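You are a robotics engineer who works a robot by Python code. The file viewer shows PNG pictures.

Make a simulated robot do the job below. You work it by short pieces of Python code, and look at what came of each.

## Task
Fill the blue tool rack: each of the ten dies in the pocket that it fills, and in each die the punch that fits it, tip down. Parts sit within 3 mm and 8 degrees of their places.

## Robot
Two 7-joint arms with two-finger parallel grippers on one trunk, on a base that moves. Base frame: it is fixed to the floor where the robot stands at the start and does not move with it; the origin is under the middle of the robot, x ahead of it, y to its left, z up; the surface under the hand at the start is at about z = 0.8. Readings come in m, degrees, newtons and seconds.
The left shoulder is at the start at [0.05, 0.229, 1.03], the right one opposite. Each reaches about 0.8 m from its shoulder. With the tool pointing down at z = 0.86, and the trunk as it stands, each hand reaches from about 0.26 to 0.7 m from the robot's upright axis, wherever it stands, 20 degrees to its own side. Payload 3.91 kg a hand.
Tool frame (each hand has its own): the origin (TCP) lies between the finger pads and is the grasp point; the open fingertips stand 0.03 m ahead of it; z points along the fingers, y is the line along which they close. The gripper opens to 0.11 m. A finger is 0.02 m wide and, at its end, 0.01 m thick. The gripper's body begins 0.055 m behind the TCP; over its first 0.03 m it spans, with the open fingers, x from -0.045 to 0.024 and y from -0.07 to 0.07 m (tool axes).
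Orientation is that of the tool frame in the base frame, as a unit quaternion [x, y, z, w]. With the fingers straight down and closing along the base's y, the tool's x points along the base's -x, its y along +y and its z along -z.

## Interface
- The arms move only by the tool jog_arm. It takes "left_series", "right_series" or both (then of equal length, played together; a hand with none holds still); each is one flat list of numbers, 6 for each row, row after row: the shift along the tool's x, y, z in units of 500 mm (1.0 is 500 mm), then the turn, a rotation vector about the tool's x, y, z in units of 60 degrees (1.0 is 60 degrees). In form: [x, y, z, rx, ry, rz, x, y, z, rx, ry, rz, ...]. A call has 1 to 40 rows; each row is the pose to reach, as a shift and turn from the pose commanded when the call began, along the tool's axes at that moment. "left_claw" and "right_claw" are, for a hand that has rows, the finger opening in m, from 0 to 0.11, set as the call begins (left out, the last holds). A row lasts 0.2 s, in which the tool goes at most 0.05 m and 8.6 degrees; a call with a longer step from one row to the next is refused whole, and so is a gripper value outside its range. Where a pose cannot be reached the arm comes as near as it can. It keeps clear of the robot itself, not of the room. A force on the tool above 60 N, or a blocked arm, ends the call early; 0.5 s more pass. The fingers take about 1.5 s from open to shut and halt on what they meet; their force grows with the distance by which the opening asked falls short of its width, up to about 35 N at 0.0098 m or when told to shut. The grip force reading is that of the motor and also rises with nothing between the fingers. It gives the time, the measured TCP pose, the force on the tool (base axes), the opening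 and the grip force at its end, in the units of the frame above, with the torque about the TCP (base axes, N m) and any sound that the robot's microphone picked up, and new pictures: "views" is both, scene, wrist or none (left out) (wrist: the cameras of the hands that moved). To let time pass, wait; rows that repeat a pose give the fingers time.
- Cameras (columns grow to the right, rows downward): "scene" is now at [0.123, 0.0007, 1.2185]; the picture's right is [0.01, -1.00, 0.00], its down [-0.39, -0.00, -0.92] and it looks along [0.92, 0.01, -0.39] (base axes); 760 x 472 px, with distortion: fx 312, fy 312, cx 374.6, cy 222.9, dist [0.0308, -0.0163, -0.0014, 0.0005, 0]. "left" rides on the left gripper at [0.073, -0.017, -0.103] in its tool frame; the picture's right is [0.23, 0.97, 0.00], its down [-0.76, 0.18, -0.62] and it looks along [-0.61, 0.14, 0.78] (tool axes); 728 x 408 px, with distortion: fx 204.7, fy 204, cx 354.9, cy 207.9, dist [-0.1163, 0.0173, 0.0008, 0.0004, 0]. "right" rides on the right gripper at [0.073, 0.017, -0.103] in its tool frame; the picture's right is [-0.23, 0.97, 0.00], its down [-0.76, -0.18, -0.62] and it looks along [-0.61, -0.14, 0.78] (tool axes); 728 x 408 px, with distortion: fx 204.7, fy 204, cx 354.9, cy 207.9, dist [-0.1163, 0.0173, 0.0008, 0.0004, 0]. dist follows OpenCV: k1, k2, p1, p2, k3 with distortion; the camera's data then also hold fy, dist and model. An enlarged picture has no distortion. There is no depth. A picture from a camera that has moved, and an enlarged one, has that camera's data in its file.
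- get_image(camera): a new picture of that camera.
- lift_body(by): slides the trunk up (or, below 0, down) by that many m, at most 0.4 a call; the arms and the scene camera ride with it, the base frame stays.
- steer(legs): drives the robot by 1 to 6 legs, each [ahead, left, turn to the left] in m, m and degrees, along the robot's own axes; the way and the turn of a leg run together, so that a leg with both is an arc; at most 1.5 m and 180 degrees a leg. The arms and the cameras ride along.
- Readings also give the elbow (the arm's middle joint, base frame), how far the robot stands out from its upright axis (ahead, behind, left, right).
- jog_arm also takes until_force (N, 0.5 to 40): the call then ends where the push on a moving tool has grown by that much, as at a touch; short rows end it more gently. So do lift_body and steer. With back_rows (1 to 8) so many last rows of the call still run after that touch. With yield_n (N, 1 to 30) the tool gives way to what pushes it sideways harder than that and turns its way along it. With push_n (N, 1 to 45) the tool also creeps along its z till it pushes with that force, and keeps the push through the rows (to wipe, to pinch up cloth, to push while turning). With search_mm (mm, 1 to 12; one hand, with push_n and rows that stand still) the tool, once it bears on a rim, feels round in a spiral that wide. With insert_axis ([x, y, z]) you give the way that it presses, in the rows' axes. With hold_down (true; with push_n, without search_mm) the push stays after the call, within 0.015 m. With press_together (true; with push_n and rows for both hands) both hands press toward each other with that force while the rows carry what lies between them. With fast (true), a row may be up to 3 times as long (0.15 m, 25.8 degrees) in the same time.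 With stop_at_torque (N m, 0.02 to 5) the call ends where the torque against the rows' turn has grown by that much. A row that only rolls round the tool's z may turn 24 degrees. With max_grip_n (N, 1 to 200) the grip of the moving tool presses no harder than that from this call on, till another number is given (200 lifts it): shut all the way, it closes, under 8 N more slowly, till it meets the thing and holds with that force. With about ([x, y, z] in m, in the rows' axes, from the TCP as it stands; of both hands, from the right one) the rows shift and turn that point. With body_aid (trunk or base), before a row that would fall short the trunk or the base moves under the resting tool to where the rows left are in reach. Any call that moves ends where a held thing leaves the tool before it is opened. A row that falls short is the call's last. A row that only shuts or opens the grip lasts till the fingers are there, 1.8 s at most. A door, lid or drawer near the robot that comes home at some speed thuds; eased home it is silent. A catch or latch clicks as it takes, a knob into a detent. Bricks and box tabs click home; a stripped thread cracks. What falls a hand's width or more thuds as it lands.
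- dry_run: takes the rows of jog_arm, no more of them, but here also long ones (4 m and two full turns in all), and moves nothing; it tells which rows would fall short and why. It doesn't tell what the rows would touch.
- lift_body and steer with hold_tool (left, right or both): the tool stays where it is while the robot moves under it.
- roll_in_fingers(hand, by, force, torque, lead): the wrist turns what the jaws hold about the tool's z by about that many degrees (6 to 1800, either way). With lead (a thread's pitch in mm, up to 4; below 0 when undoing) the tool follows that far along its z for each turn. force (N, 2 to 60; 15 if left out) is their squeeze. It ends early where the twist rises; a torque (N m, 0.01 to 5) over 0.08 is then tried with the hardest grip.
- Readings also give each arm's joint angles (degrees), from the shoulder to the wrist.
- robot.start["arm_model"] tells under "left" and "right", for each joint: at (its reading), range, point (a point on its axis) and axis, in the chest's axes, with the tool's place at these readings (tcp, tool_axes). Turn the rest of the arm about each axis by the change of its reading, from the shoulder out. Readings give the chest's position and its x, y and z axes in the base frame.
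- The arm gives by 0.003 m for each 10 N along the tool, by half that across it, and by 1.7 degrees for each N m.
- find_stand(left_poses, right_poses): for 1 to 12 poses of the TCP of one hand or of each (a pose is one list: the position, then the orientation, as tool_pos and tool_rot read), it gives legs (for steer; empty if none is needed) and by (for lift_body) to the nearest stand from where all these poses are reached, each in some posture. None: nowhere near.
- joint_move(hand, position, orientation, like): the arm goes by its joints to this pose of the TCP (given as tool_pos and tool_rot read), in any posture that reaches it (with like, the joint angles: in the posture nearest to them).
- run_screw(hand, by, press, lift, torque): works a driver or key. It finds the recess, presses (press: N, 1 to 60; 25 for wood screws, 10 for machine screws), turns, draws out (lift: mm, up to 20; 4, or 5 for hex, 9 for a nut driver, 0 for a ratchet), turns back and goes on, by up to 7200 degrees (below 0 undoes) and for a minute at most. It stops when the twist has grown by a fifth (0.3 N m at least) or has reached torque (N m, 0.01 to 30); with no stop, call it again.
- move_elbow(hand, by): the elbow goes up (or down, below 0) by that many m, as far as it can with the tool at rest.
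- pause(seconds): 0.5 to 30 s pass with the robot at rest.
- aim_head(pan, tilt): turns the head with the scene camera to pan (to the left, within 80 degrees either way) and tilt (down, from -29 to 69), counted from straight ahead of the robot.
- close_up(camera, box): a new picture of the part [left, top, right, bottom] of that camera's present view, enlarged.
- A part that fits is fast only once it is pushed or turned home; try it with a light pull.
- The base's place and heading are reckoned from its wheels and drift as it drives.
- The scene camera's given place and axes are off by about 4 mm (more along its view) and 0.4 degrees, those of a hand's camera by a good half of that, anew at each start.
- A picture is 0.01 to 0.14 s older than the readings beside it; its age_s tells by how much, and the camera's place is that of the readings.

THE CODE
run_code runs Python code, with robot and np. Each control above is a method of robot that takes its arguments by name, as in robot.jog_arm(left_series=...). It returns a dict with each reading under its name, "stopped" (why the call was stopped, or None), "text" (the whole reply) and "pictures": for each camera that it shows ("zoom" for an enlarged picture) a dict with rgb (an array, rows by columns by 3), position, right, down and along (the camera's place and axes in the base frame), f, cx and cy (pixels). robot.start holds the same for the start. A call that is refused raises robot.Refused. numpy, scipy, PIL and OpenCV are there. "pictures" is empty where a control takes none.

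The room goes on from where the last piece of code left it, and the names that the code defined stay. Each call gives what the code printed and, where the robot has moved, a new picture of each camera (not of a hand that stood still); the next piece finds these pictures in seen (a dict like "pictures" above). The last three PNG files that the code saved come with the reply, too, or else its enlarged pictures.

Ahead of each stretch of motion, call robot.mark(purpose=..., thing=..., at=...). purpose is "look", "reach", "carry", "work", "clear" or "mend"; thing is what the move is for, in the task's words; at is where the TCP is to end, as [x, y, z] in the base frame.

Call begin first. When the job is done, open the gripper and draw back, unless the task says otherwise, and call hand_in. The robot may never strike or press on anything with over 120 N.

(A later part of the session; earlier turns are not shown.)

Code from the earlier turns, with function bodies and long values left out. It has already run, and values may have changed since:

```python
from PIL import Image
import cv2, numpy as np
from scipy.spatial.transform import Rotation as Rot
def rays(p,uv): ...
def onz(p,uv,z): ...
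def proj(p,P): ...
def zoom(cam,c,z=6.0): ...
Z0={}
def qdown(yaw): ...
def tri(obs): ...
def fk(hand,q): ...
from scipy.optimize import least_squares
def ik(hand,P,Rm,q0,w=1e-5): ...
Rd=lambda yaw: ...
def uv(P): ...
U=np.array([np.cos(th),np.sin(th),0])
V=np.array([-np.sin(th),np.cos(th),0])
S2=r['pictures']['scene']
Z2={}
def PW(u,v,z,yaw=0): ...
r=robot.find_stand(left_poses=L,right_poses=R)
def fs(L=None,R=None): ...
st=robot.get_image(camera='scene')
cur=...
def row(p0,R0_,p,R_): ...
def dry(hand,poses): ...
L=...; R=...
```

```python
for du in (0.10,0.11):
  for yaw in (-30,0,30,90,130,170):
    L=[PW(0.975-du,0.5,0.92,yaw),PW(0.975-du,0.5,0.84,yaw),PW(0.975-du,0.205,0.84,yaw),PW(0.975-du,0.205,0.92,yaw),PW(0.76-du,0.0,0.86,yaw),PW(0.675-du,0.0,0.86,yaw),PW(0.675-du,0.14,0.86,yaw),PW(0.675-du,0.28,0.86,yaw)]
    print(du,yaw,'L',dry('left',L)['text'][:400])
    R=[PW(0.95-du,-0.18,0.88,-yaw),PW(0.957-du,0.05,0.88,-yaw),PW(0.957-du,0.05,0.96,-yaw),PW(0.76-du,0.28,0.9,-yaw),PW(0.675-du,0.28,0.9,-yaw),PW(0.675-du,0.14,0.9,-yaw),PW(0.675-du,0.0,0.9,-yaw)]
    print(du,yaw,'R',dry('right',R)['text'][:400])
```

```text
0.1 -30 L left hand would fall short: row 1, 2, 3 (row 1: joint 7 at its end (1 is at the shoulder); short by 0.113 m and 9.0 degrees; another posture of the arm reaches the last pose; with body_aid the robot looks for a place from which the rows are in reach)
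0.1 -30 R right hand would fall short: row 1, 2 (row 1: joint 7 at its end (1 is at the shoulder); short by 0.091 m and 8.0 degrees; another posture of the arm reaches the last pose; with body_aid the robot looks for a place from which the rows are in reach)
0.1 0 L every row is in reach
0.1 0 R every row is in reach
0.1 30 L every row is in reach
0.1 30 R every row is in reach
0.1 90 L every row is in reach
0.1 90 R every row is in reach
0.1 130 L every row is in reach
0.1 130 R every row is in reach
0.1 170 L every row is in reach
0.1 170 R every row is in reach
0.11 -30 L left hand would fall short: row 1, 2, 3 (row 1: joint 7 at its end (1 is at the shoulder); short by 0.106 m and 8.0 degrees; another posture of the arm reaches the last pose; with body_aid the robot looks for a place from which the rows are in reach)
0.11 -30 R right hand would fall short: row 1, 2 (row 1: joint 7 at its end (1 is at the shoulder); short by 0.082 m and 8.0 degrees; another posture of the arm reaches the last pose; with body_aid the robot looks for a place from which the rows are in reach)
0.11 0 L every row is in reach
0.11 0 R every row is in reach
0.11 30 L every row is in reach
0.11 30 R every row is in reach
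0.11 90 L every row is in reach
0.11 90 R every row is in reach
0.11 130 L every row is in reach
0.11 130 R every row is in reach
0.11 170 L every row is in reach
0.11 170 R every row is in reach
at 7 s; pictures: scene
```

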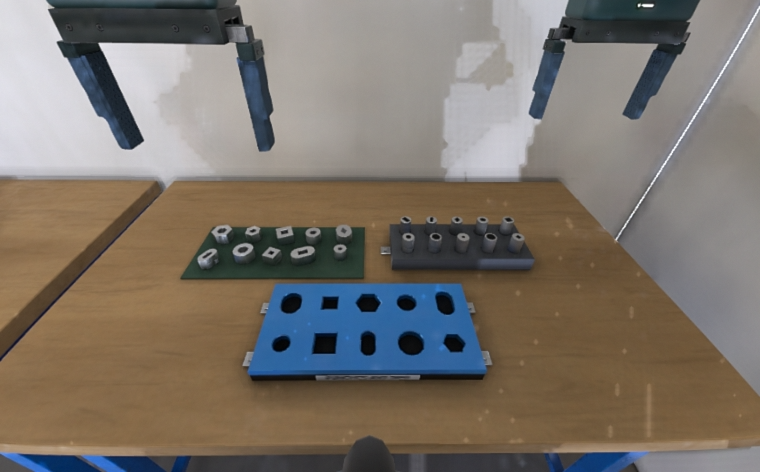

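```python
robot.mark(purpose='reach',thing='stand at the blue tool rack',at=list(np.array([0.7145,0.0155,1.2034])+0.105*U))
r=robot.steer(legs=[[0.105,0.0,0.0]]); print(r['text'])
S3=r['pictures']['scene']; print({k:v for k,v in S3.items() if k!='rgb'})
last=r
```

```text
t: 8.3
left_tool_pos: [0.8118, -0.023, 1.2037]
left_tool_rot: [0.192, 0.981, 0.0, 0.001]
left_force: [0.2, 0.0, -0.7]
left_torque: [0.01, 0.05, 0.01]
left_width: 0.1098
left_gripper_force: 0.1
left_joint angles: [118.6, 37.3, -77.0, 97.3, -61.0, 115.3, -110.7]
left_elbow: [0.8, 0.2433, 1.259]
right_tool_pos: [0.7738, -0.4663, 1.1876]
right_tool_rot: [0.192, 0.981, 0.0, 0.0]
right_force: [-0.3, -0.4, -0.1]
right_torque: [-0.02, -0.01, 0.0]
right_width: 0.1101
right_gripper_force: 0.0
right_joint angles: [116.6, 36.9, -87.3, 66.9, -76.8, 115.2, -146.6]
right_elbow: [0.5052, -0.4976, 1.2454]
trunk travel left (down, up): [-0.349, 0.154]
robot x, y, heading: [0.3906, -0.0245, -22.4]
stands out: [0.566, 0.295, 0.468, 0.461]
chest position: [0.3952, -0.0244, 1.1291]
chest axes: [[0.9265, -0.3762, -0.0005], [0.3762, 0.9265, 0.0001], [0.0005, -0.0003, 1.0]]
head pan, tilt: [0.0, 37.9]
{'position': array([ 0.503 , -0.0677,  1.2941]), 'right': array([-0.3761, -0.9266, -0.0001]), 'down': array([-0.5697,  0.2313, -0.7886]), 'along': array([ 0.7307, -0.2966, -0.6149]), 'f': 312.0, 'cx': 374.6, 'cy': 222.9, 'fy': 312.0, 'dist': array([ 0.0308, -0.0163, -0.0014,  0.0005,  0.    ]), 'model': 'radial', 'age_s': 0.027}
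at 8 s; pictures: scene, right, left
```

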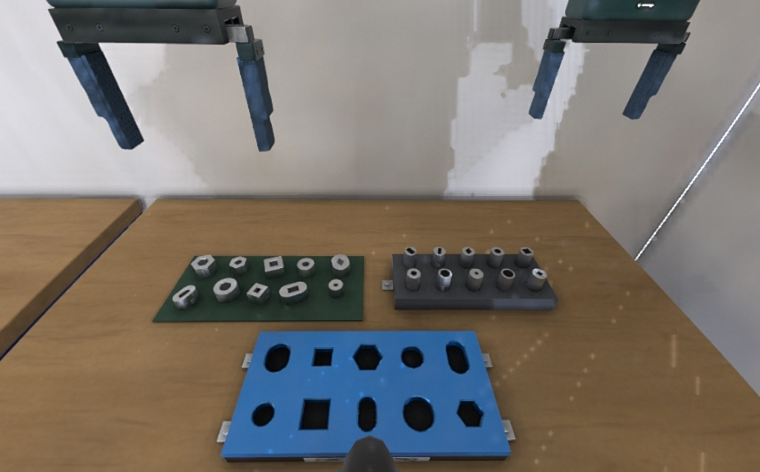

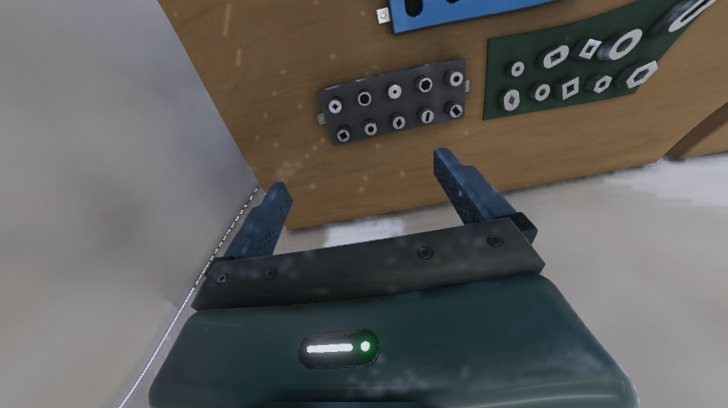

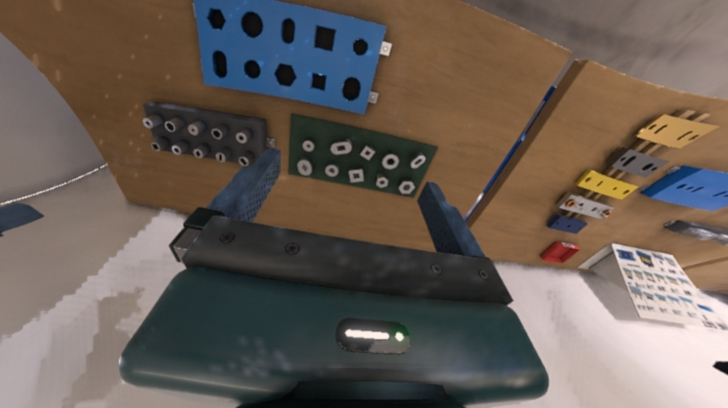

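```python
Z3={}
for n,c in dict(d1=(220,280),d2=(305,280),r1=(300,358),r2=(370,358),r3=(435,358),r4=(290,413),r5=(367,413),r6=(445,413),p1=(440,268),p2=(500,268)).items():
    Z3[n]=zoom('scene',c)
for n,c in dict(d1=(335,160),d2=(385,170),r1=(250,35),r2=(250,70),r3=(330,45),r4=(330,80),p1=(200,140)).items():
    Z3['L'+n]=zoom('left',c)
for n,c in dict(p1=(375,110),p2=(425,100),d1=(545,78),d2=(620,60)).items():
    Z3['R'+n]=zoom('right',c)
seen3=dict(seen)
def W(u,v,z): return u*U+v*V+np.array([0,0,z])
def ortho(pics,u0,u1,v0,v1,z,res=0.0003):
    # picture: up = +u, left = +v
    us=np.arange(u1,u0,-res); vs=np.arange(v1,v0,-res)
    uu,vv=np.meshgrid(us,vs,indexing='ij')
    P=uu[...,None]*U+vv[...,None]*V+np.array([0,0,z])
    out=np.zeros(uu.shape+(3,),np.uint8); best=np.full(uu.shape,-1.)
    for p in pics:
        q=proj(p,P.reshape(-1,3)).reshape(uu.shape+(2,)).astype(np.float32)
        H_,W_=p['rgb'].shape[:2]
        m=np.minimum(np.minimum(q[...,0],W_-1-q[...,0]),np.minimum(q[...,1],H_-1-q[...,1]))
        im=cv2.remap(p['rgb'],q[...,0],q[...,1],cv2.INTER_CUBIC)
        k=(m>best)&(m>=0); out[k]=im[k]; best[k]=m[k]
    return out
Image.fromarray(ortho([Z3['r%d'%i] for i in range(1,7)],0.61,0.82,-0.055,0.34,0.821)).save('a.png')
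Image.fromarray(ortho([Z3['d1'],Z3['d2']],0.85,1.01,0.17,0.55,0.819)).save('b.png')
Image.fromarray(ortho([Z3['p1'],Z3['p2']],0.86,0.99,-0.21,0.09,0.86,0.00025)).save('c.png')
```

```text
at 8 s; pictures: a.png, b.png, c.png
```

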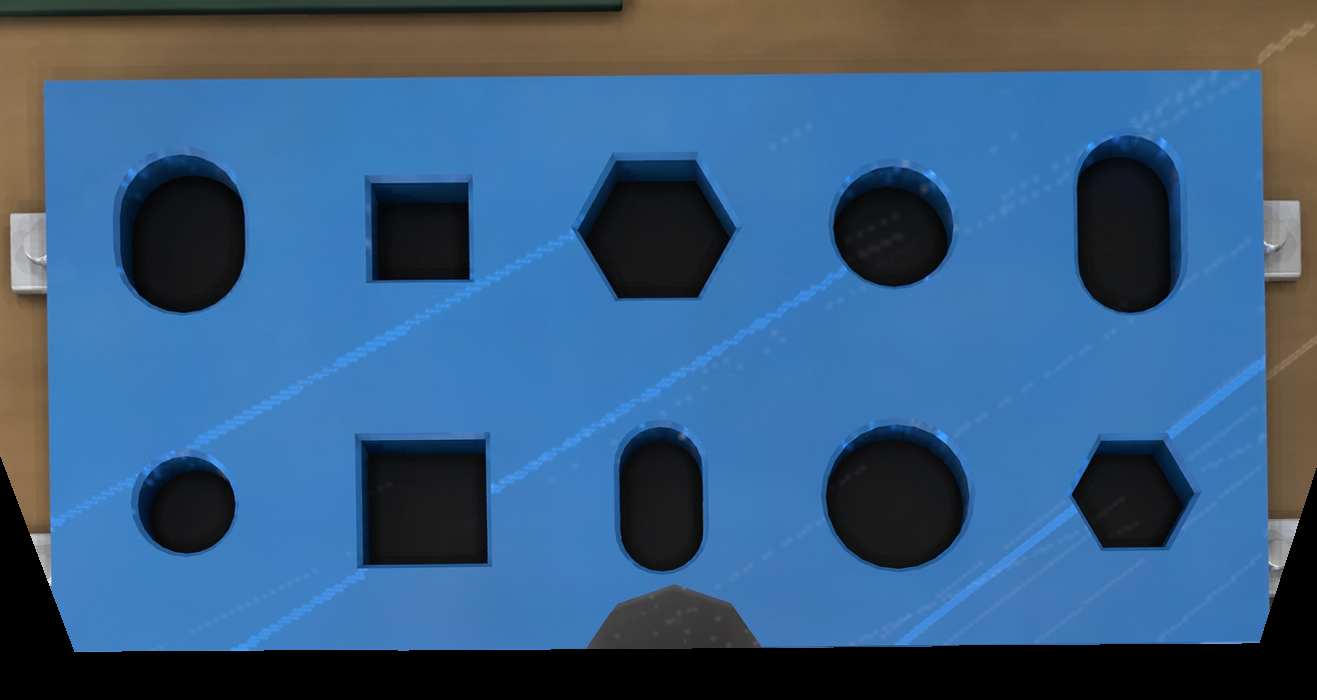

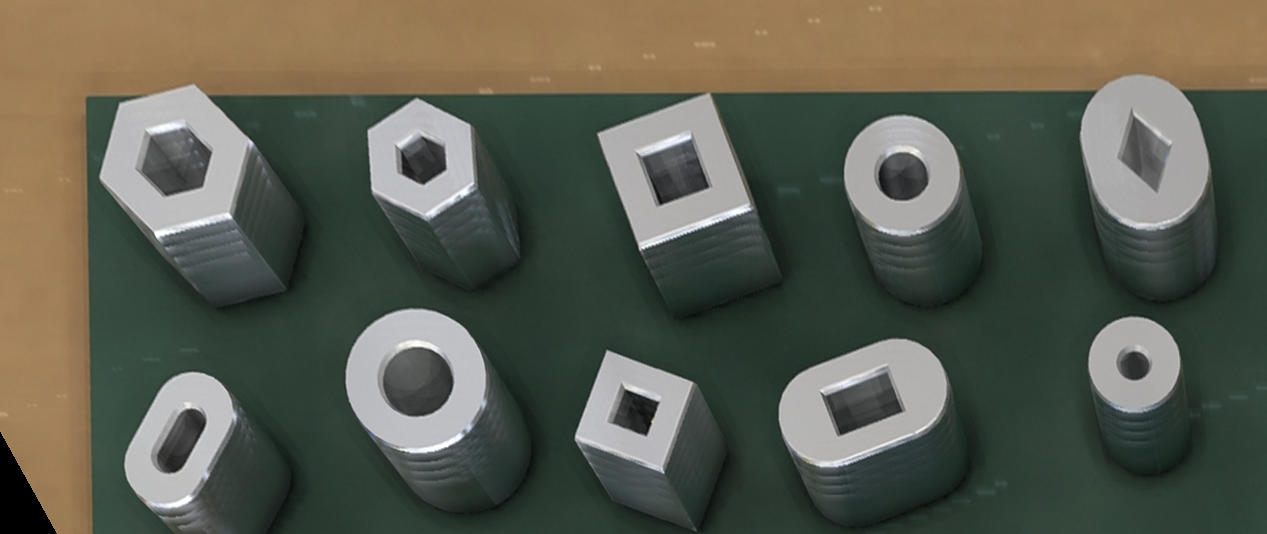

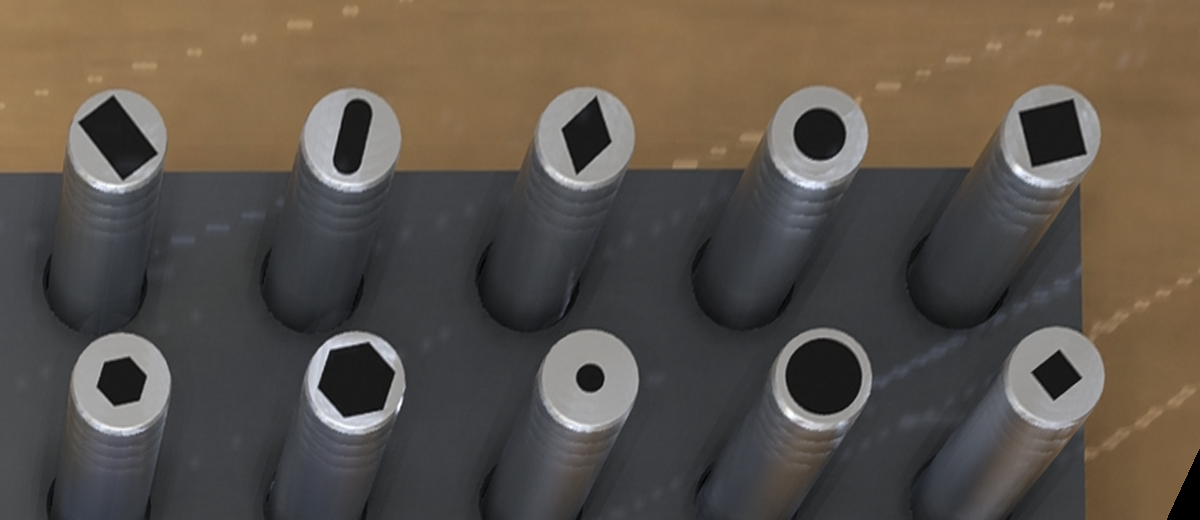

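```python
from scipy.ndimage import map_coordinates, gaussian_filter, gaussian_filter1d
def sdf(kind,s,p):
    x,y=p[...,0],p[...,1]
    if kind=='c': return np.hypot(x,y)-s[0]/2
    if kind=='s': return np.maximum(abs(x),abs(y))-s[0]/2
    if kind=='r': return np.maximum(abs(x)-s[1]/2,abs(y)-s[0]/2)
    if kind=='h': return np.max([abs(x*np.cos(a)+y*np.sin(a)) for a in np.radians([0,60,120])],0)-s[0]/2
    if kind=='o': return np.hypot(np.maximum(abs(x)-(s[1]-s[0])/2,0),y)-s[0]/2
    if kind=='d':
        a,b=s[1]/2,s[0]/2; return (abs(x)*b+abs(y)*a-a*b)/np.hypot(a,b)
def contour(f,n=120,rmax=0.04):
    a=np.linspace(0,2*np.pi,n,endpoint=False)+0.01; d=np.c_[np.cos(a),np.sin(a)]
    lo=np.zeros(n);hi=np.full(n,rmax)
    for _ in range(22):
        m=(lo+hi)/2; k=f(d*m[:,None])>0; hi=np.where(k,m,hi); lo=np.where(k,lo,m)
    p=d*lo[:,None]; e=2e-5
    g=np.c_[f(p+[e,0])-f(p-[e,0]),f(p+[0,e])-f(p-[0,e])]; g/=np.linalg.norm(g,axis=1)[:,None]+1e-12
    return p,g
def rot2(a): a=np.radians(a); return np.array([[np.cos(a),-np.sin(a)],[np.sin(a),np.cos(a)]])
def UVZ(q,z): q=np.asarray(q); return q[...,:1]*U+q[...,1:2]*V+np.array([0,0,z])
def sample(p,q,z,ch):
    px=proj(p,UVZ(q,z).reshape(-1,3)); key='_g'+ch
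    if key not in p:
        im=p['rgb'].astype(float)
        p[key]=gaussian_filter({'g':im.mean(2),'b':im[...,2],'r':im[...,0]}[ch],0.8)
    H_,W_=p[key].shape
    v=map_coordinates(p[key],[px[:,1],px[:,0]],order=1,mode='nearest')
    v[(px[:,0]<1)|(px[:,0]>W_-2)|(px[:,1]<1)|(px[:,1]>H_-2)]=np.nan
    return v.reshape(q.shape[:-1])
def edges(p,pts,nr,z,ch,pol,win,thr):
    t=np.arange(-win,win+1e-9,0.00005)
    v=sample(p,pts[:,None,:]+nr[:,None,:]*t[None,:,None],z,ch)
    ok=~np.isnan(v).any(1); v=np.nan_to_num(v)
    g=gaussian_filter1d(v,2.5,axis=1,order=1,mode='nearest')*pol/0.05
    i=g.argmax(1); gm=g.max(1); ok&=(i>1)&(i<len(t)-2)&(gm>thr)
    return (pts+nr*t[i][:,None])[ok],gm[ok]
def fit(p,kind,s,c,ang,z,ch='g',pol=-1,wins=(0.002,0.001,0.0007),fixs=False,dz=None,thr=12,n=120):
    # returns centre (u,v), angle, size ; dz: (z1,z2) depths of the two rims that bound a pocket's dark region
    cam=uv(np.array(p['position']))[0]; x=np.r_[c,ang,s].astype(float)
    def F(x,q):
        ss=s if fixs else x[3:]
        if dz is None: return sdf(kind,ss,(q-x[:2])@rot2(x[2]))
        return np.max([sdf(kind,ss,(cam[:2]+(q-cam[:2])*(cam[2]-z+d)/(cam[2]-z)-x[:2])@rot2(x[2])) for d in dz],0)
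    for w in wins:
        c0=x[:2].copy()
        if dz is not None: c0=cam[:2]+(c0-cam[:2])*(cam[2]-z)/(cam[2]-z+np.mean(dz))
        pts,nr=contour(lambda q:F(x,q+c0),n); E,gm=edges(p,pts+c0,nr,z,ch,pol,w,thr)
        if len(E)<12: return None
        x0=x.copy(); sc=np.r_[1e-3,1e-3,1,[1e-3]*len(s)]
        so=least_squares(lambda y:np.r_[F(x0+y*sc,E)*1e3,1e-3*y],np.zeros(len(x)),loss='cauchy',f_scale=0.15 if w<0.0015 else 0.4)
        x=x0+so.x*sc
    res=F(x,E)*1e3
    return dict(c=x[:2],a=x[2],s=np.array(s) if fixs else x[3:],n=int((abs(res)<0.3).sum()),med=float(np.median(abs(res))),E=E,z=z)
def bestpic(pics,P):
    b=None
    for p in pics:
        q=proj(p,P)[0];H_,W_=p['rgb'].shape[:2]; m=min(q[0],W_-q[0],q[1],H_-q[1])
        if (np.array(P)-p['position'])@p['along']>0 and (b is None or m>b[0]): b=(m,p)
    return b[1] if b and b[0]>20 else None
mm=1e-3
NAMES=['hexL','hexS','sqL','rndM','oblW','oblN','rndL','sqS','oblL','rndS']
o=lambda c,r:(1.01-r*0.0003,0.55-c*0.0003)
DIE=dict(hexL=('h',[40],o(175,158),15),hexS=('h',[30.7],o(421,158),-26),sqL=('s',[35.4],o(674,168),20),rndM=('c',[34.8],o(903,173),0),oblW=('o',[36.6,45.6],o(1145,150),10),
 oblN=('o',[25,42],o(180,438),-26),rndL=('c',[42],o(417,378),0),sqS=('s',[27.7],o(635,410),-19.6),oblL=('o',[30,51.6],o(864,400),-70),rndS=('c',[27.3],o(1134,362),0))
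DIE={k:dict(kind=v[0],s=np.array(v[1])*mm,c=np.array(v[2]),a=v[3]) for k,v in DIE.items()}
o=lambda c,r:(0.82-r*0.0003,0.34-c*0.0003)
POC=dict(oblW=o(180,232),sqS=o(420,228),hexL=o(657,226),rndM=o(893,224),oblL=o(1131,222),rndS=o(185,502),sqL=o(423,499),oblN=o(661,497),rndL=o(897,495),hexS=o(1135,492))
POC={k:dict(kind=DIE[k]['kind'],s=DIE[k]['s']+1*mm,c=np.array(v),a=0.5) for k,v in POC.items()}
o=lambda c,r:(0.99-r*0.00025,0.09-c*0.00025)
PUN=dict(oblL=('r',[11,18],o(118,137),38),oblN=('o',[7,19],o(352,136),-11),oblW=('d',[12.5,20],o(586,135),-13),rndM=('c',[13],o(819,134),0),sqL=('s',[14],o(1052,132),13),
 hexS=('h',[11],o(121,381),11),hexL=('h',[17],o(356,379),11),rndS=('c',[7],o(590,378),0),rndL=('c',[19],o(823,376),0),sqS=('s',[9],o(1056,374),35))
PUN={k:dict(kind=v[0],s=np.array(v[1])*mm,c=np.array(v[2]),a=v[3]) for k,v in PUN.items()}
ZD,ZP,ZR=0.819,0.86,0.821
SP=[v for k,v in Z3.items() if k[0] not in 'LR']
def show(n,f): print(n,None if f is None else (f['c'],round(f['a'],1),(f['s']*1e3).round(2),f['n'],round(f['med'],3)))
for k,d in DIE.items():
    f=fit(bestpic(SP,UVZ(d['c'],ZD)),d['kind'],d['s'],d['c'],d['a'],ZD); show('die '+k,f); d.update(c=f['c'],a=f['a'],s=f['s'])
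for k,d in PUN.items():
    f=fit(bestpic(SP,UVZ(d['c'],ZP)),d['kind'],d['s'],d['c'],d['a'],ZP,pol=1,wins=(0.0012,0.0008)); show('pun '+k,f); d.update(c=f['c'],a=f['a'],s=f['s'])
for dz in [(0.0015,0.009),(0.0015,0.011),(0.0015,0.013)]:
  for k,d in POC.items():
    f=fit(bestpic(SP,UVZ(d['c'],ZR)),d['kind'],d['s'],d['c'],d['a'],ZR,ch='b',pol=1,dz=dz); show('poc '+k,f)
```

```text
die hexL (array([0.9617, 0.4977]), np.float64(14.6), array([41.44]), 80, 0.173)
die hexS (array([0.9627, 0.424 ]), np.float64(-26.6), array([31.43]), 81, 0.126)
die sqL (array([0.9581, 0.3476]), np.float64(20.3), array([36.05]), 88, 0.097)
die rndM (array([0.9582, 0.2796]), np.float64(0.1), array([34.78]), 100, 0.052)
die oblW (array([0.9644, 0.2067]), np.float64(16.1), array([35.8 , 46.94]), 103, 0.115)
die oblN (array([0.8783, 0.4968]), np.float64(-28.6), array([23.84, 42.85]), 92, 0.06)
die rndL (array([0.8966, 0.4254]), np.float64(0.0), array([42.]), 97, 0.073)
die sqS (array([0.8871, 0.3599]), np.float64(-20.5), array([28.01]), 93, 0.058)
die oblL (array([0.8892, 0.2911]), np.float64(-69.2), array([31.15, 52.28]), 106, 0.104)
die rndS (array([0.9013, 0.2099]), np.float64(0.0), array([27.54]), 106, 0.053)
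pun oblL (array([0.9556, 0.0606]), np.float64(37.6), array([11.13, 18.41]), 120, 0.004)
pun oblN (array([0.9559, 0.002 ]), np.float64(-13.1), array([ 7.15, 19.17]), 120, 0.042)
pun oblW (array([ 0.9562, -0.0565]), np.float64(-14.2), array([12.93, 20.47]), 120, 0.026)
pun rndM (array([ 0.9565, -0.1148]), np.float64(-0.0), array([13.11]), 120, 0.047)
pun sqL (array([ 0.9568, -0.1731]), np.float64(13.6), array([14.13]), 120, 0.049)
pun hexS (array([0.8948, 0.0597]), np.float64(12.4), array([11.23]), 120, 0.045)
pun hexL (array([0.8951, 0.001 ]), np.float64(11.5), array([17.25]), 120, 0.048)
pun rndS (array([ 0.8956, -0.0575]), np.float64(0.0), array([7.08]), 120, 0.001)
pun rndL (array([ 0.896 , -0.1158]), np.float64(0.0), array([19.15]), 120, 0.048)
pun sqS (array([ 0.8963, -0.174 ]), np.float64(38.8), array([9.12]), 120, 0.01)
poc oblW (array([0.7499, 0.2854]), np.float64(-1.4), array([36.58, 45.62]), 114, 0.076)
poc sqS (array([0.7507, 0.2134]), np.float64(0.8), array([27.49]), 92, 0.028)
poc hexL (array([0.7515, 0.1432]), np.float64(1.0), array([40.26]), 93, 0.146)
poc rndM (array([0.7521, 0.0722]), np.float64(0.3), array([34.51]), 90, 0.165)
poc oblL (array([0.7528, 0.0015]), np.float64(1.8), array([30.02, 51.39]), 112, 0.095)
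poc rndS (array([0.6686, 0.2842]), np.float64(0.6), array([27.98]), 102, 0.129)
poc sqL (array([0.6695, 0.2125]), np.float64(0.8), array([36.28]), 91, 0.071)
poc oblN (array([0.6703, 0.1419]), np.float64(1.2), array([25.35, 41.99]), 117, 0.05)
poc rndL (array([0.6711, 0.071 ]), np.float64(0.4), array([42.05]), 99, 0.154)
poc hexS (array([0.6719, 0.0001]), np.float64(0.4), array([30.96]), 82, 0.072)
poc oblW (array([0.7505, 0.2857]), np.float64(0.4), array([37.25, 46.75]), 115, 0.05)
poc sqS (array([0.7512, 0.2143]), np.float64(1.5), array([28.9]), 115, 0.14)
poc hexL (array([0.7519, 0.1431]), np.float64(0.7), array([40.87]), 110, 0.095)
poc rndM (array([0.7527, 0.0721]), np.float64(0.5), array([35.5]), 110, 0.098)
poc oblL (array([0.7534, 0.0012]), np.float64(1.5), array([30.64, 52.63]), 118, 0.052)
poc rndS (array([0.669 , 0.2845]), np.float64(0.5), array([28.81]), 114, 0.057)
poc sqL (array([0.6699, 0.2131]), np.float64(1.0), array([37.24]), 120, 0.102)
poc oblN (array([0.6707, 0.1419]), np.float64(1.3), array([25.46, 42.82]), 117, 0.05)
poc rndL (array([0.6715, 0.0708]), np.float64(0.6), array([42.76]), 111, 0.099)
poc hexS (array([0.6723, 0.    ]), np.float64(0.3), array([31.71]), 119, 0.095)
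poc oblW (array([0.7511, 0.2861]), np.float64(1.9), array([37.92, 47.9 ]), 117, 0.052)
poc sqS (array([0.7518, 0.2145]), np.float64(0.8), array([29.72]), 120, 0.046)
poc hexL (array([0.7524, 0.1432]), np.float64(0.7), array([41.83]), 105, 0.051)
poc rndM (array([0.7533, 0.072 ]), np.float64(0.5), array([36.45]), 116, 0.056)
poc oblL (array([0.754 , 0.0009]), np.float64(1.1), array([31.24, 53.78]), 118, 0.045)
poc rndS (array([0.6694, 0.2849]), np.float64(0.5), array([29.64]), 114, 0.056)
poc sqL (array([0.6703, 0.2133]), np.float64(0.8), array([37.85]), 120, 0.004)
poc oblN (array([0.6712, 0.142 ]), np.float64(1.2), array([25.57, 43.64]), 114, 0.051)
poc rndL (array([0.6719, 0.0707]), np.float64(0.6), array([43.44]), 115, 0.095)
poc hexS (array([ 0.6727, -0.0004]), np.float64(0.8), array([32.43]), 105, 0.055)
at 8 s; pictures: none, as the robot has not moved
```

```python
DZ=(0.0015,0.0135)
for k,d in POC.items():
    f=fit(bestpic(SP,UVZ(d['c'],ZR)),d['kind'],d['s'],d['c'],d['a'],ZR,ch='b',pol=1,dz=DZ); d.update(c=f['c'],a=f['a'],s=f['s'])
CAL={c:np.zeros(6) for c in ('scene','left','right')}
VIEWS=[]; BASE={'3':np.zeros(6)}
HZ=dict(D=ZD,P=ZP,R=ZR)
GR=dict(D=DIE,P=PUN,R=POC)
def campose(p,cal,base=None,jit=None):
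    M=np.array([p['right'],p['down'],p['along']],float).T
    u_,_,vt=np.linalg.svd(M); M=u_@vt
    o=np.array(p['position'],float)+M@cal[:3]; M=M@Rot.from_rotvec(cal[3:]).as_matrix()
    if jit is not None:
        o=o+jit[:3]; M=Rot.from_rotvec(jit[3:]).as_matrix()@M
    if base is not None:
        B=Rot.from_rotvec(base[3:]).as_matrix(); c=np.array([0.4,0,1.0]); o=B@(o-c)+c+base[:3]; M=B@M
    return o,M
def corr(p,cam,base='3',jit=None):
    o,M=campose(p,CAL[cam],BASE[base],jit)
    for ch in 'gb':
        if '_g'+ch not in p:
            im=p['rgb'].astype(float); p['_g'+ch]=gaussian_filter(im.mean(2) if ch=='g' else im[...,2],0.8)
    q=dict(p); q.update(position=o,right=M[:,0],down=M[:,1],along=M[:,2]); return q
def addview(cam,pics,base='3',objs=None):
    BASE.setdefault(base,np.zeros(6))
    if objs is None: objs=[(g,k) for g in 'DPR' for k in NAMES]
    v=dict(cam=cam,pics=pics,base=base,objs=objs,obs={},jit=np.zeros(6)); VIEWS.append(v); return v
def fitobj(p,g,k,wins=None,c=None,**kw):
    d=GR[g][k]; c=d['c'] if c is None else c
    if g=='D': return fit(p,d['kind'],d['s'],c,d['a'],HZ[g],wins=wins or (0.002,0.001,0.0007),thr=8,**kw)
    if g=='P': return fit(p,d['kind'],d['s'],c,d['a'],HZ[g],pol=1,wins=wins or (0.002,0.001,0.0007),thr=8,**kw)
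    return fit(p,d['kind'],d['s'],c,d['a'],HZ[g],ch='b',pol=1,dz=DZ,wins=wins or (0.002,0.001,0.0007),thr=6,**kw)
def measure(v,wins=None,verbose=False,minn=70):
    ps=[corr(p,v['cam'],v['base'],v['jit']) for p in v['pics']]; v['obs']={}
    for g,k in v['objs']:
        d=GR[g][k]; p=bestpic(ps,UVZ(d['c'],HZ[g]))
        if p is None: continue
        f=fitobj(p,g,k,wins)
        if f is None: continue
        good=f['n']>=minn and np.all(abs(f['s']-d['s'])<0.002)
        if verbose: print(g,k,((f['c']-d['c'])*1e3).round(1),round(f['a']-d['a'],1),((f['s']-d['s'])*1e3).round(1),f['n'],'' if good else 'BAD')
        if good:
            X=UVZ(f['c'],HZ[g])-p['position']; 
            v['obs'][(g,k)]=dict(n=np.array([X@p['right'],X@p['down']])/(X@p['along']),f=f)
vS3=addview('scene',SP)
vL3=addview('left',[v for k,v in Z3.items() if k[0]=='L'])
vR3=addview('right',[v for k,v in Z3.items() if k[0]=='R'])
im=[ortho([corr(p,v['cam']) for p in v['pics']],0.85,1.01,-0.21,0.55,0.819,0.0006) for v in VIEWS]
Image.fromarray(np.vstack(im)).save('a.png')
im=[ortho([corr(p,v['cam']) for p in v['pics']],0.62,0.81,-0.05,0.34,0.821,0.0006) for v in VIEWS[:2]]
Image.fromarray(np.vstack(im)).save('b.png')
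for v in VIEWS[1:]: print(v['cam']); measure(v,wins=(0.005,0.003,0.0015,0.001),verbose=True)
```

```text
left
D hexL [ -4.  -10.3] 1.0 [-1.3] 99 
D hexS [-3.8 -9.5] 0.7 [-0.5] 107 
D sqL [-5.6  0.7] 0.6 [0.3] 48 BAD
D rndM [-2.4 -7.7] 0.1 [0.] 106 
D oblW [-1.2 -7. ] 0.3 [ 0.2 -1. ] 113 
D oblN [ 0.5 -3.9] -0.2 [-15.8  -9. ] 92 BAD
D rndL [-3.4 -9.4] -0.1 [-0.2] 114 
D sqS [0.6 0.2] 0.3 [0.1] 44 BAD
D oblL [-1.7 -7.6] 0.7 [-1.4 -0.2] 118 
D rndS [-1.5 -7.3] 0.1 [0.] 115 
P hexL [ 0.2 -6.9] 0.1 [-0.2] 120 
P hexS [-3.3 -5.2] 20.9 [4.1] 41 BAD
P sqL [1.5 1.5] -19.2 [0.4] 23 BAD
P rndM [-0.1 -5.4] -0.0 [4.4] 46 BAD
P oblW [-3.3 -2.9] 12.3 [ 1.9 -4.9] 57 BAD
P oblN [ 0.3 -4.5] -0.8 [4.6 1.5] 56 BAD
P rndL [ 1.2 -7.6] 0.1 [-0.1] 120 
P sqS [-2.5 -3. ] 1.4 [0.] 53 BAD
P oblL [-0.5 -6.8] 0.2 [-0.2 -0.3] 120 
P rndS [-2.5 -4.4] -0.1 [7.7] 39 BAD
R hexL [ -0.  -10.1] 0.3 [1.9] 79 
R hexS [-0.8 -8.1] 0.1 [0.2] 117 
R sqL [-2.2 -0. ] 0.2 [0.1] 48 BAD
R rndM [-1.  -7.9] 0.0 [-0.2] 109 
R oblW [-1.2 -8.4] -0.7 [-0.6  0.9] 120 
R oblN [ 2.  -8.7] 9.1 [5.6 8.3] 54 BAD
R rndL [-1. -8.] 0.1 [-0.] 110 
R sqS [-1.1 -1. ] 0.2 [1.] 48 BAD
R oblL [-0.6 -7.9] -0.2 [ 0.6 -0.4] 116 
R rndS [-2.3 -8.5] 0.2 [-0.4] 119 
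right
D hexL [-0.9 -3.6] -1.0 [0.] 29 BAD
D hexS [-3.4  0.6] 0.2 [-5.6] 35 BAD
D sqL [-1.5  6.8] 0.6 [0.3] 100 
D rndM [-1.9  5.7] 0.1 [0.4] 118 
D oblW [-0.4  4.9] 1.1 [ 0.3 -0.3] 116 
D rndL [-4.1  6.8] -0.2 [0.4] 111 
D sqS [-3.3  6. ] 0.6 [0.2] 118 
D oblL [-2.3  5.5] 0.5 [-0.9  0.2] 117 
D rndS [-1.9  4.5] -0.1 [0.3] 120 
P hexL [-0.3  2. ] 0.3 [0.3] 120 
P hexS [-0.9  3.1] 1.0 [0.2] 120 
P sqL [ 2.8 -1.5] 0.4 [0.3] 120 
P rndM [ 2.  -0.2] 0.0 [0.2] 120 
P oblW [1.4 1.1] 0.1 [0.3 0.4] 120 
P oblN [0.6 2.2] 0.2 [0.1 0.3] 120 
P rndL [ 1.  -0.3] 0.0 [0.4] 120 
P sqS [ 1.6 -1.6] 0.3 [0.2] 120 
P oblL [-0.   3.3] 0.4 [0.3 0.2] 120 
P rndS [0.3 0.8] -0.0 [0.1] 120
at 8 s; pictures: a.png, b.png
```

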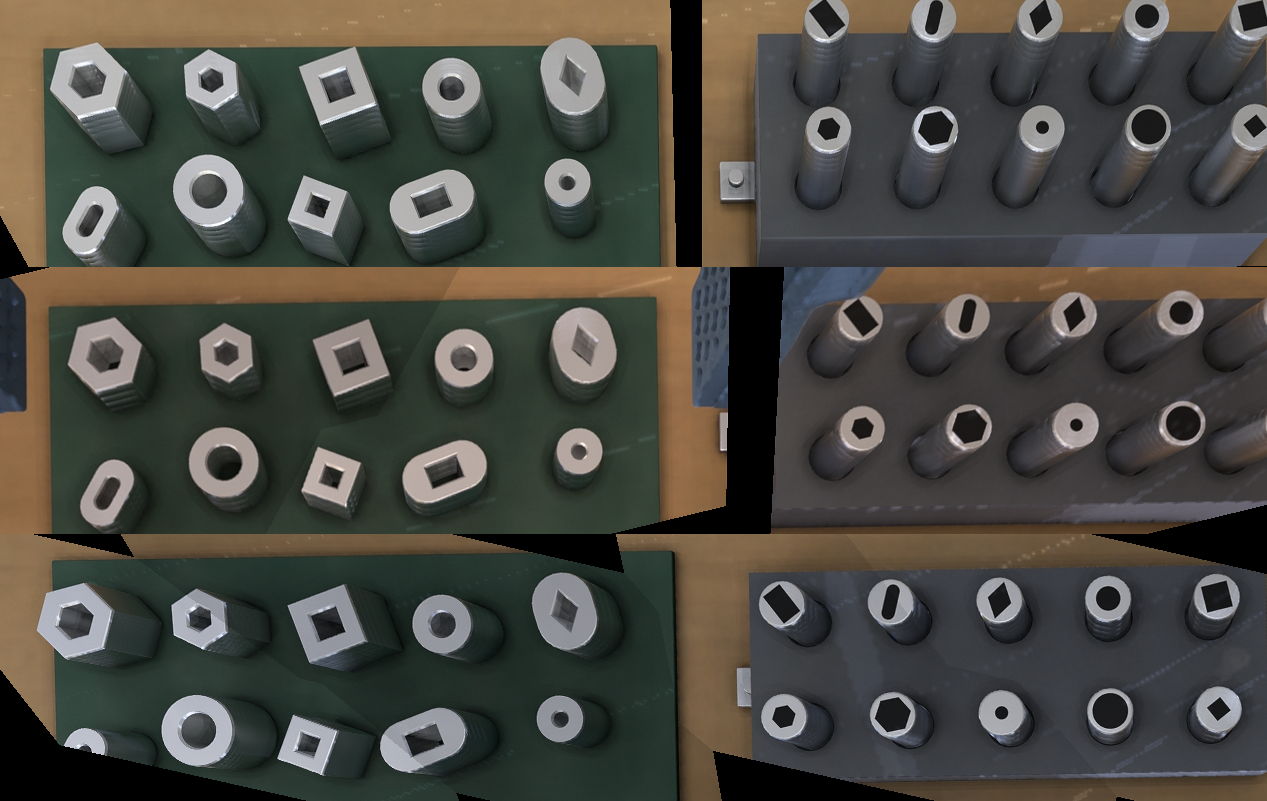

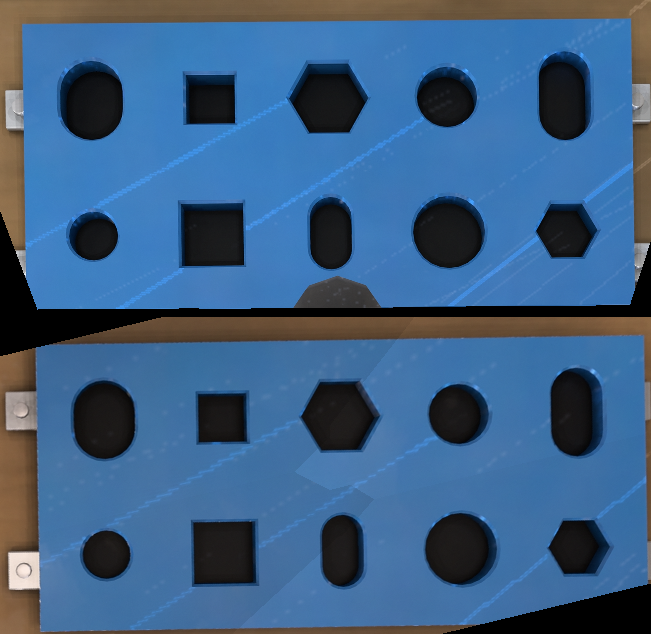

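```python
OBJ=[(g,k) for g in 'DPR' for k in NAMES]
JS=np.r_[[0.0005]*3,[np.radians(0.12)]*3]
def BA(verbose=True):
    cams=['scene','left','right']; bases=[b for b in BASE if b!='3']
    sig=dict(scene=np.r_[0.004,0.004,0.006,[np.radians(0.4)]*3],left=np.r_[0.0025,0.0025,0.004,[np.radians(0.25)]*3]); sig['right']=sig['left']
    bs=np.r_[0.01,0.01,0.001,0.001,0.001,0.02]
    x0=np.r_[np.ravel([GR[g][k]['c'] for g,k in OBJ]),[HZ[g] for g in 'DPR'],np.ravel([CAL[c] for c in cams]),np.ravel([BASE[b] for b in bases]),np.ravel([v['jit'] for v in VIEWS])]
    idx={o:i for i,o in enumerate(OBJ)}; gi=np.repeat([0,1,2],10); nb=len(bases)
    pre=[(np.array([idx[o] for o in v['obs']],int),np.array([v['obs'][o]['n'] for o in v['obs']]).reshape(-1,2)) for v in VIEWS]
    def res(x,split=False):
        C=x[:60].reshape(30,2); X=C[:,:1]*U+C[:,1:]*V; X[:,2]=x[60:63][gi]
        cal=dict(zip(cams,x[63:81].reshape(3,6))); B=dict(zip(bases,x[81:81+6*nb].reshape(-1,6))); B['3']=None
        J=x[81+6*nb:].reshape(-1,6); out=[]
        for v,(ii,nn),j in zip(VIEWS,pre,J):
            o,M=campose(v['pics'][0],cal[v['cam']],B[v['base']],j)
            Y=(X[ii]-o)@M; e=(Y[:,:2]/Y[:,2:]-nn)*Y[:,2:]*Y[:,2:]/np.linalg.norm(Y,axis=1)[:,None]
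            out.append((e/np.array([0.00025,0.00012,0.0002])[gi[ii]][:,None]).ravel())
        if split: return out
        out=[np.sign(e)*np.sqrt(4*np.log1p(e*e/4)) for e in out]
        return np.concatenate(out+[cal[c]/sig[c] for c in cams]+[B[b]/bs for b in bases]+[(J/JS).ravel(),(x[:63]-x0[:63])/0.05])
    so=least_squares(res,x0,x_scale=1e-3,max_nfev=30); x=so.x
    for i,(g,k) in enumerate(OBJ): GR[g][k]['c']=x[2*i:2*i+2].copy()
    for i,g in enumerate('DPR'): HZ[g]=x[60+i]
    for i,c in enumerate(cams): CAL[c]=x[63+6*i:69+6*i].copy()
    for i,b in enumerate(bases): BASE[b]=x[81+6*i:87+6*i].copy()
    for v,j in zip(VIEWS,x[81+6*nb:].reshape(-1,6)): v['jit']=j.copy()
    if verbose:
        sd=np.sqrt(np.diag(np.linalg.inv(so.jac.T@so.jac)))
        print('z',HZ,'sd',(sd[60:63]*1e3).round(1),'xy sd',(sd[:2]*1e3).round(1))
        for i,c in enumerate(cams): print(c,(CAL[c][:3]*1e3).round(1),np.degrees(CAL[c][3:]).round(2),'sd',(sd[63+6*i:66+6*i]*1e3).round(1))
        for b in bases: print('base',b,(BASE[b][:3]*1e3).round(1),np.degrees(BASE[b][3:]).round(2))
        for v,e in list(zip(VIEWS,res(x,True)))[-8:]: print(v['cam'],v['base'],len(v['obs']),'rms',round(float(np.sqrt(np.mean(e**2))),2) if len(e) else None,'jit',(v['jit'][:3]*1e3).round(1),np.degrees(v['jit'][3:]).round(2))
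measure(vS3); BA()
for v in VIEWS: measure(v)
BA()
vS2=addview('scene',[v for k,v in Z2.items() if k[0] not in 'LR'],'2'); vL2=addview('left',[v for k,v in Z2.items() if k[0]=='L'],'2'); vR2=addview('right',[v for k,v in Z2.items() if k[0]=='R'],'2')
for v in VIEWS[3:]: measure(v,wins=(0.004,0.002,0.001,0.0007))
BA(False)
for v in VIEWS: measure(v)
BA()
```

```text
z {'D': np.float64(0.8261458044700518), 'P': np.float64(0.8675114493519265), 'R': np.float64(0.8300971781737111)} sd [4.6 4.3 4.5] xy sd [3.3 4. ]
scene [ 1.1 -2.1  0.8] [ 0.06  0.25 -0.4 ] sd [1.9 2.2 2.8]
left [ 0.8  0.  -2.1] [-0.18 -0.01 -0.05] sd [2.2 1.9 2.6]
right [ 0.2 -0.7  2.9] [ 0.08 -0.23 -0.07] sd [2.2 2.  2.7]
scene 3 30 rms 0.5 jit [ 0. -0.  0.] [-0.04  0.01  0.  ]
left 3 17 rms 1.57 jit [-0.  0.  0.] [-0.01 -0.04  0.01]
right 3 17 rms 0.23 jit [ 0.   0.  -0.1] [-0.03  0.04 -0.02]
z {'D': np.float64(0.8268045681788495), 'P': np.float64(0.8680958680711311), 'R': np.float64(0.831055098569205)} sd [4.6 4.2 4.5] xy sd [3.2 3.8]
scene [ 1.3 -1.9  0.6] [ 0.07  0.24 -0.42] sd [1.9 2.2 2.8]
left [ 0.4  0.4 -2.2] [-0.11 -0.   -0.04] sd [2.2 1.8 2.5]
right [ 0.2 -1.1  2.5] [ 0.07 -0.22 -0.08] sd [2.2 2.  2.7]
scene 3 29 rms 0.61 jit [ 0. -0.  0.] [-0.04  0.01  0.01]
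left 3 30 rms 0.78 jit [-0.  0.  0.] [-0.01 -0.02  0.01]
right 3 19 rms 0.17 jit [-0.   0.  -0.1] [-0.03  0.04 -0.02]
z {'D': np.float64(0.8289991555125702), 'P': np.float64(0.8701290124296682), 'R': np.float64(0.8331586340657172)} sd [4.4 4.2 4.4] xy sd [3.1 3.7]
scene [ 1.4 -2.5  0.8] [ 0.09  0.25 -0.42] sd [1.8 2.1 2.7]
left [-0.1 -0.3 -2.6] [-0.1  -0.03 -0.01] sd [2.2 1.7 2.5]
right [ 0.9 -0.8  2.4] [ 0.12 -0.21 -0.06] sd [2.2 1.9 2.7]
base 2 [ 0.2 -0.9 -0.4] [0.01 0.01 0.06]
scene 3 30 rms 0.41 jit [ 0.1 -0.2 -0.2] [-0.02  0.02  0.02]
left 3 30 rms 0.83 jit [ 0.1 -0.1  0.2] [-0.02 -0.08  0.04]
right 3 19 rms 0.23 jit [-0.2  0.3  0.1] [-0.04  0.12 -0.02]
scene 2 29 rms 0.7 jit [-0.1  0.2  0.2] [-0.02 -0.01 -0.01]
left 2 27 rms 1.15 jit [-0.1  0.1 -0.2] [ 0.01  0.05 -0.04]
right 2 23 rms 0.42 jit [ 0.2 -0.3 -0.1] [ 0.01 -0.07  0.  ]
at 8 s; pictures: none, as the robot has not moved
```

```python
for v in VIEWS: measure(v)
def upd_sizes():
    for g,k in OBJ:
        fs_=[v['obs'][(g,k)]['f'] for v in VIEWS if (g,k) in v['obs']]
        if fs_:
            GR[g][k]['s']=np.median([f['s'] for f in fs_],0); GR[g][k]['a']=float(np.median([f['a'] for f in fs_]))
upd_sizes()
for g,k in OBJ: d=GR[g][k]; print(g,k,d['c'],round(d['a'],1),(d['s']*1e3).round(1))
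im=Z3['r2']['rgb'].astype(float); im2=Z0['r3']['rgb'].astype(float)
Image.fromarray(np.clip(np.vstack([im,im2])*5,0,255).astype(np.uint8)).save('a.png')
FL1=zoom('left',(265,170),6);FL2=zoom('left',(438,200),6);FR1=zoom('right',(275,200),6);FR2=zoom('right',(450,170),6)
def markpts(p,P,cam):
    im=p['rgb'].copy(); q=proj(p,P)
    for x,y in q: cv2.circle(im,(int(round(x)),int(round(y))),3,(255,255,0),-1)
    return im
def toolpts(r,hand,pts): return np.array(r[hand+'_tool_pos'])+Rot.from_quat(r[hand+'_tool_rot']).apply(pts)
tp=np.array([[x,s*y,0.03] for x in (-0.01,0.01) for y in (0.055,0.065) for s in (-1,1)]+[[0.01,s*0.055,0] for s in (-1,1)]+[[-0.01,s*0.055,0] for s in (-1,1)])
Image.fromarray(np.hstack([markpts(FL1,toolpts(last,'left',tp),'left'),markpts(FL2,toolpts(last,'left',tp),'left')])).save('b.png')
Image.fromarray(np.hstack([markpts(FR1,toolpts(last,'right',tp),'right'),markpts(FR2,toolpts(last,'right',tp),'right')])).save('c.png')
print(last['left_tool_rot'])
```

```text
D hexL [0.9534 0.4838] 15.5 [39.6]
D hexS [0.9547 0.4121] -25.9 [30.6]
D sqL [0.9518 0.3381] 20.7 [35.5]
D rndM [0.9515 0.2714] 0.1 [34.2]
D oblW [0.9589 0.2002] 15.9 [35.2 45.4]
D oblN [0.8718 0.4826] -28.3 [23.2 41.3]
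D rndL [0.8899 0.4135] -0.0 [41.]
D sqS [0.8813 0.3497] -20.1 [27.5]
D oblL [0.8842 0.2828] -68.5 [29.5 51.2]
D rndS [0.8965 0.2032] 0.0 [27.]
P hexL [ 0.8917 -0.0018] 11.8 [17.]
P hexS [0.8907 0.056 ] 12.9 [11.]
P sqL [ 0.9543 -0.1741] 13.9 [14.]
P rndM [ 0.9534 -0.1163] -0.0 [12.9]
P oblW [ 0.9524 -0.0585] -14.2 [12.8 20.2]
P oblN [ 0.9515 -0.0008] -13.0 [ 7.  18.9]
P rndL [ 0.8935 -0.1173] 0.0 [18.9]
P sqS [ 0.8945 -0.175 ] 39.0 [9.]
P oblL [0.9506 0.057 ] 37.9 [11. 18.]
P rndS [ 0.8926 -0.0595] -0.0 [6.9]
R hexL [0.7499 0.1374] 0.9 [41.2]
R hexS [ 0.6724 -0.0034] 1.0 [32.3]
R sqL [0.6691 0.2056] 0.9 [38.4]
R rndM [0.751  0.0677] 0.5 [36.1]
R oblW [0.7477 0.277 ] 1.5 [37.  47.2]
R oblN [0.6702 0.1361] 1.1 [25. 43.]
R rndL [0.6714 0.0663] 0.7 [42.9]
R sqS [0.7489 0.2069] 0.9 [29.9]
R oblL [ 0.7522 -0.0021] 0.7 [31.2 53.1]
R rndS [0.6678 0.2756] 0.4 [29.2]
[0.192, 0.981, 0.0, 0.001]
at 8 s; pictures: a.png, b.png, c.png
```

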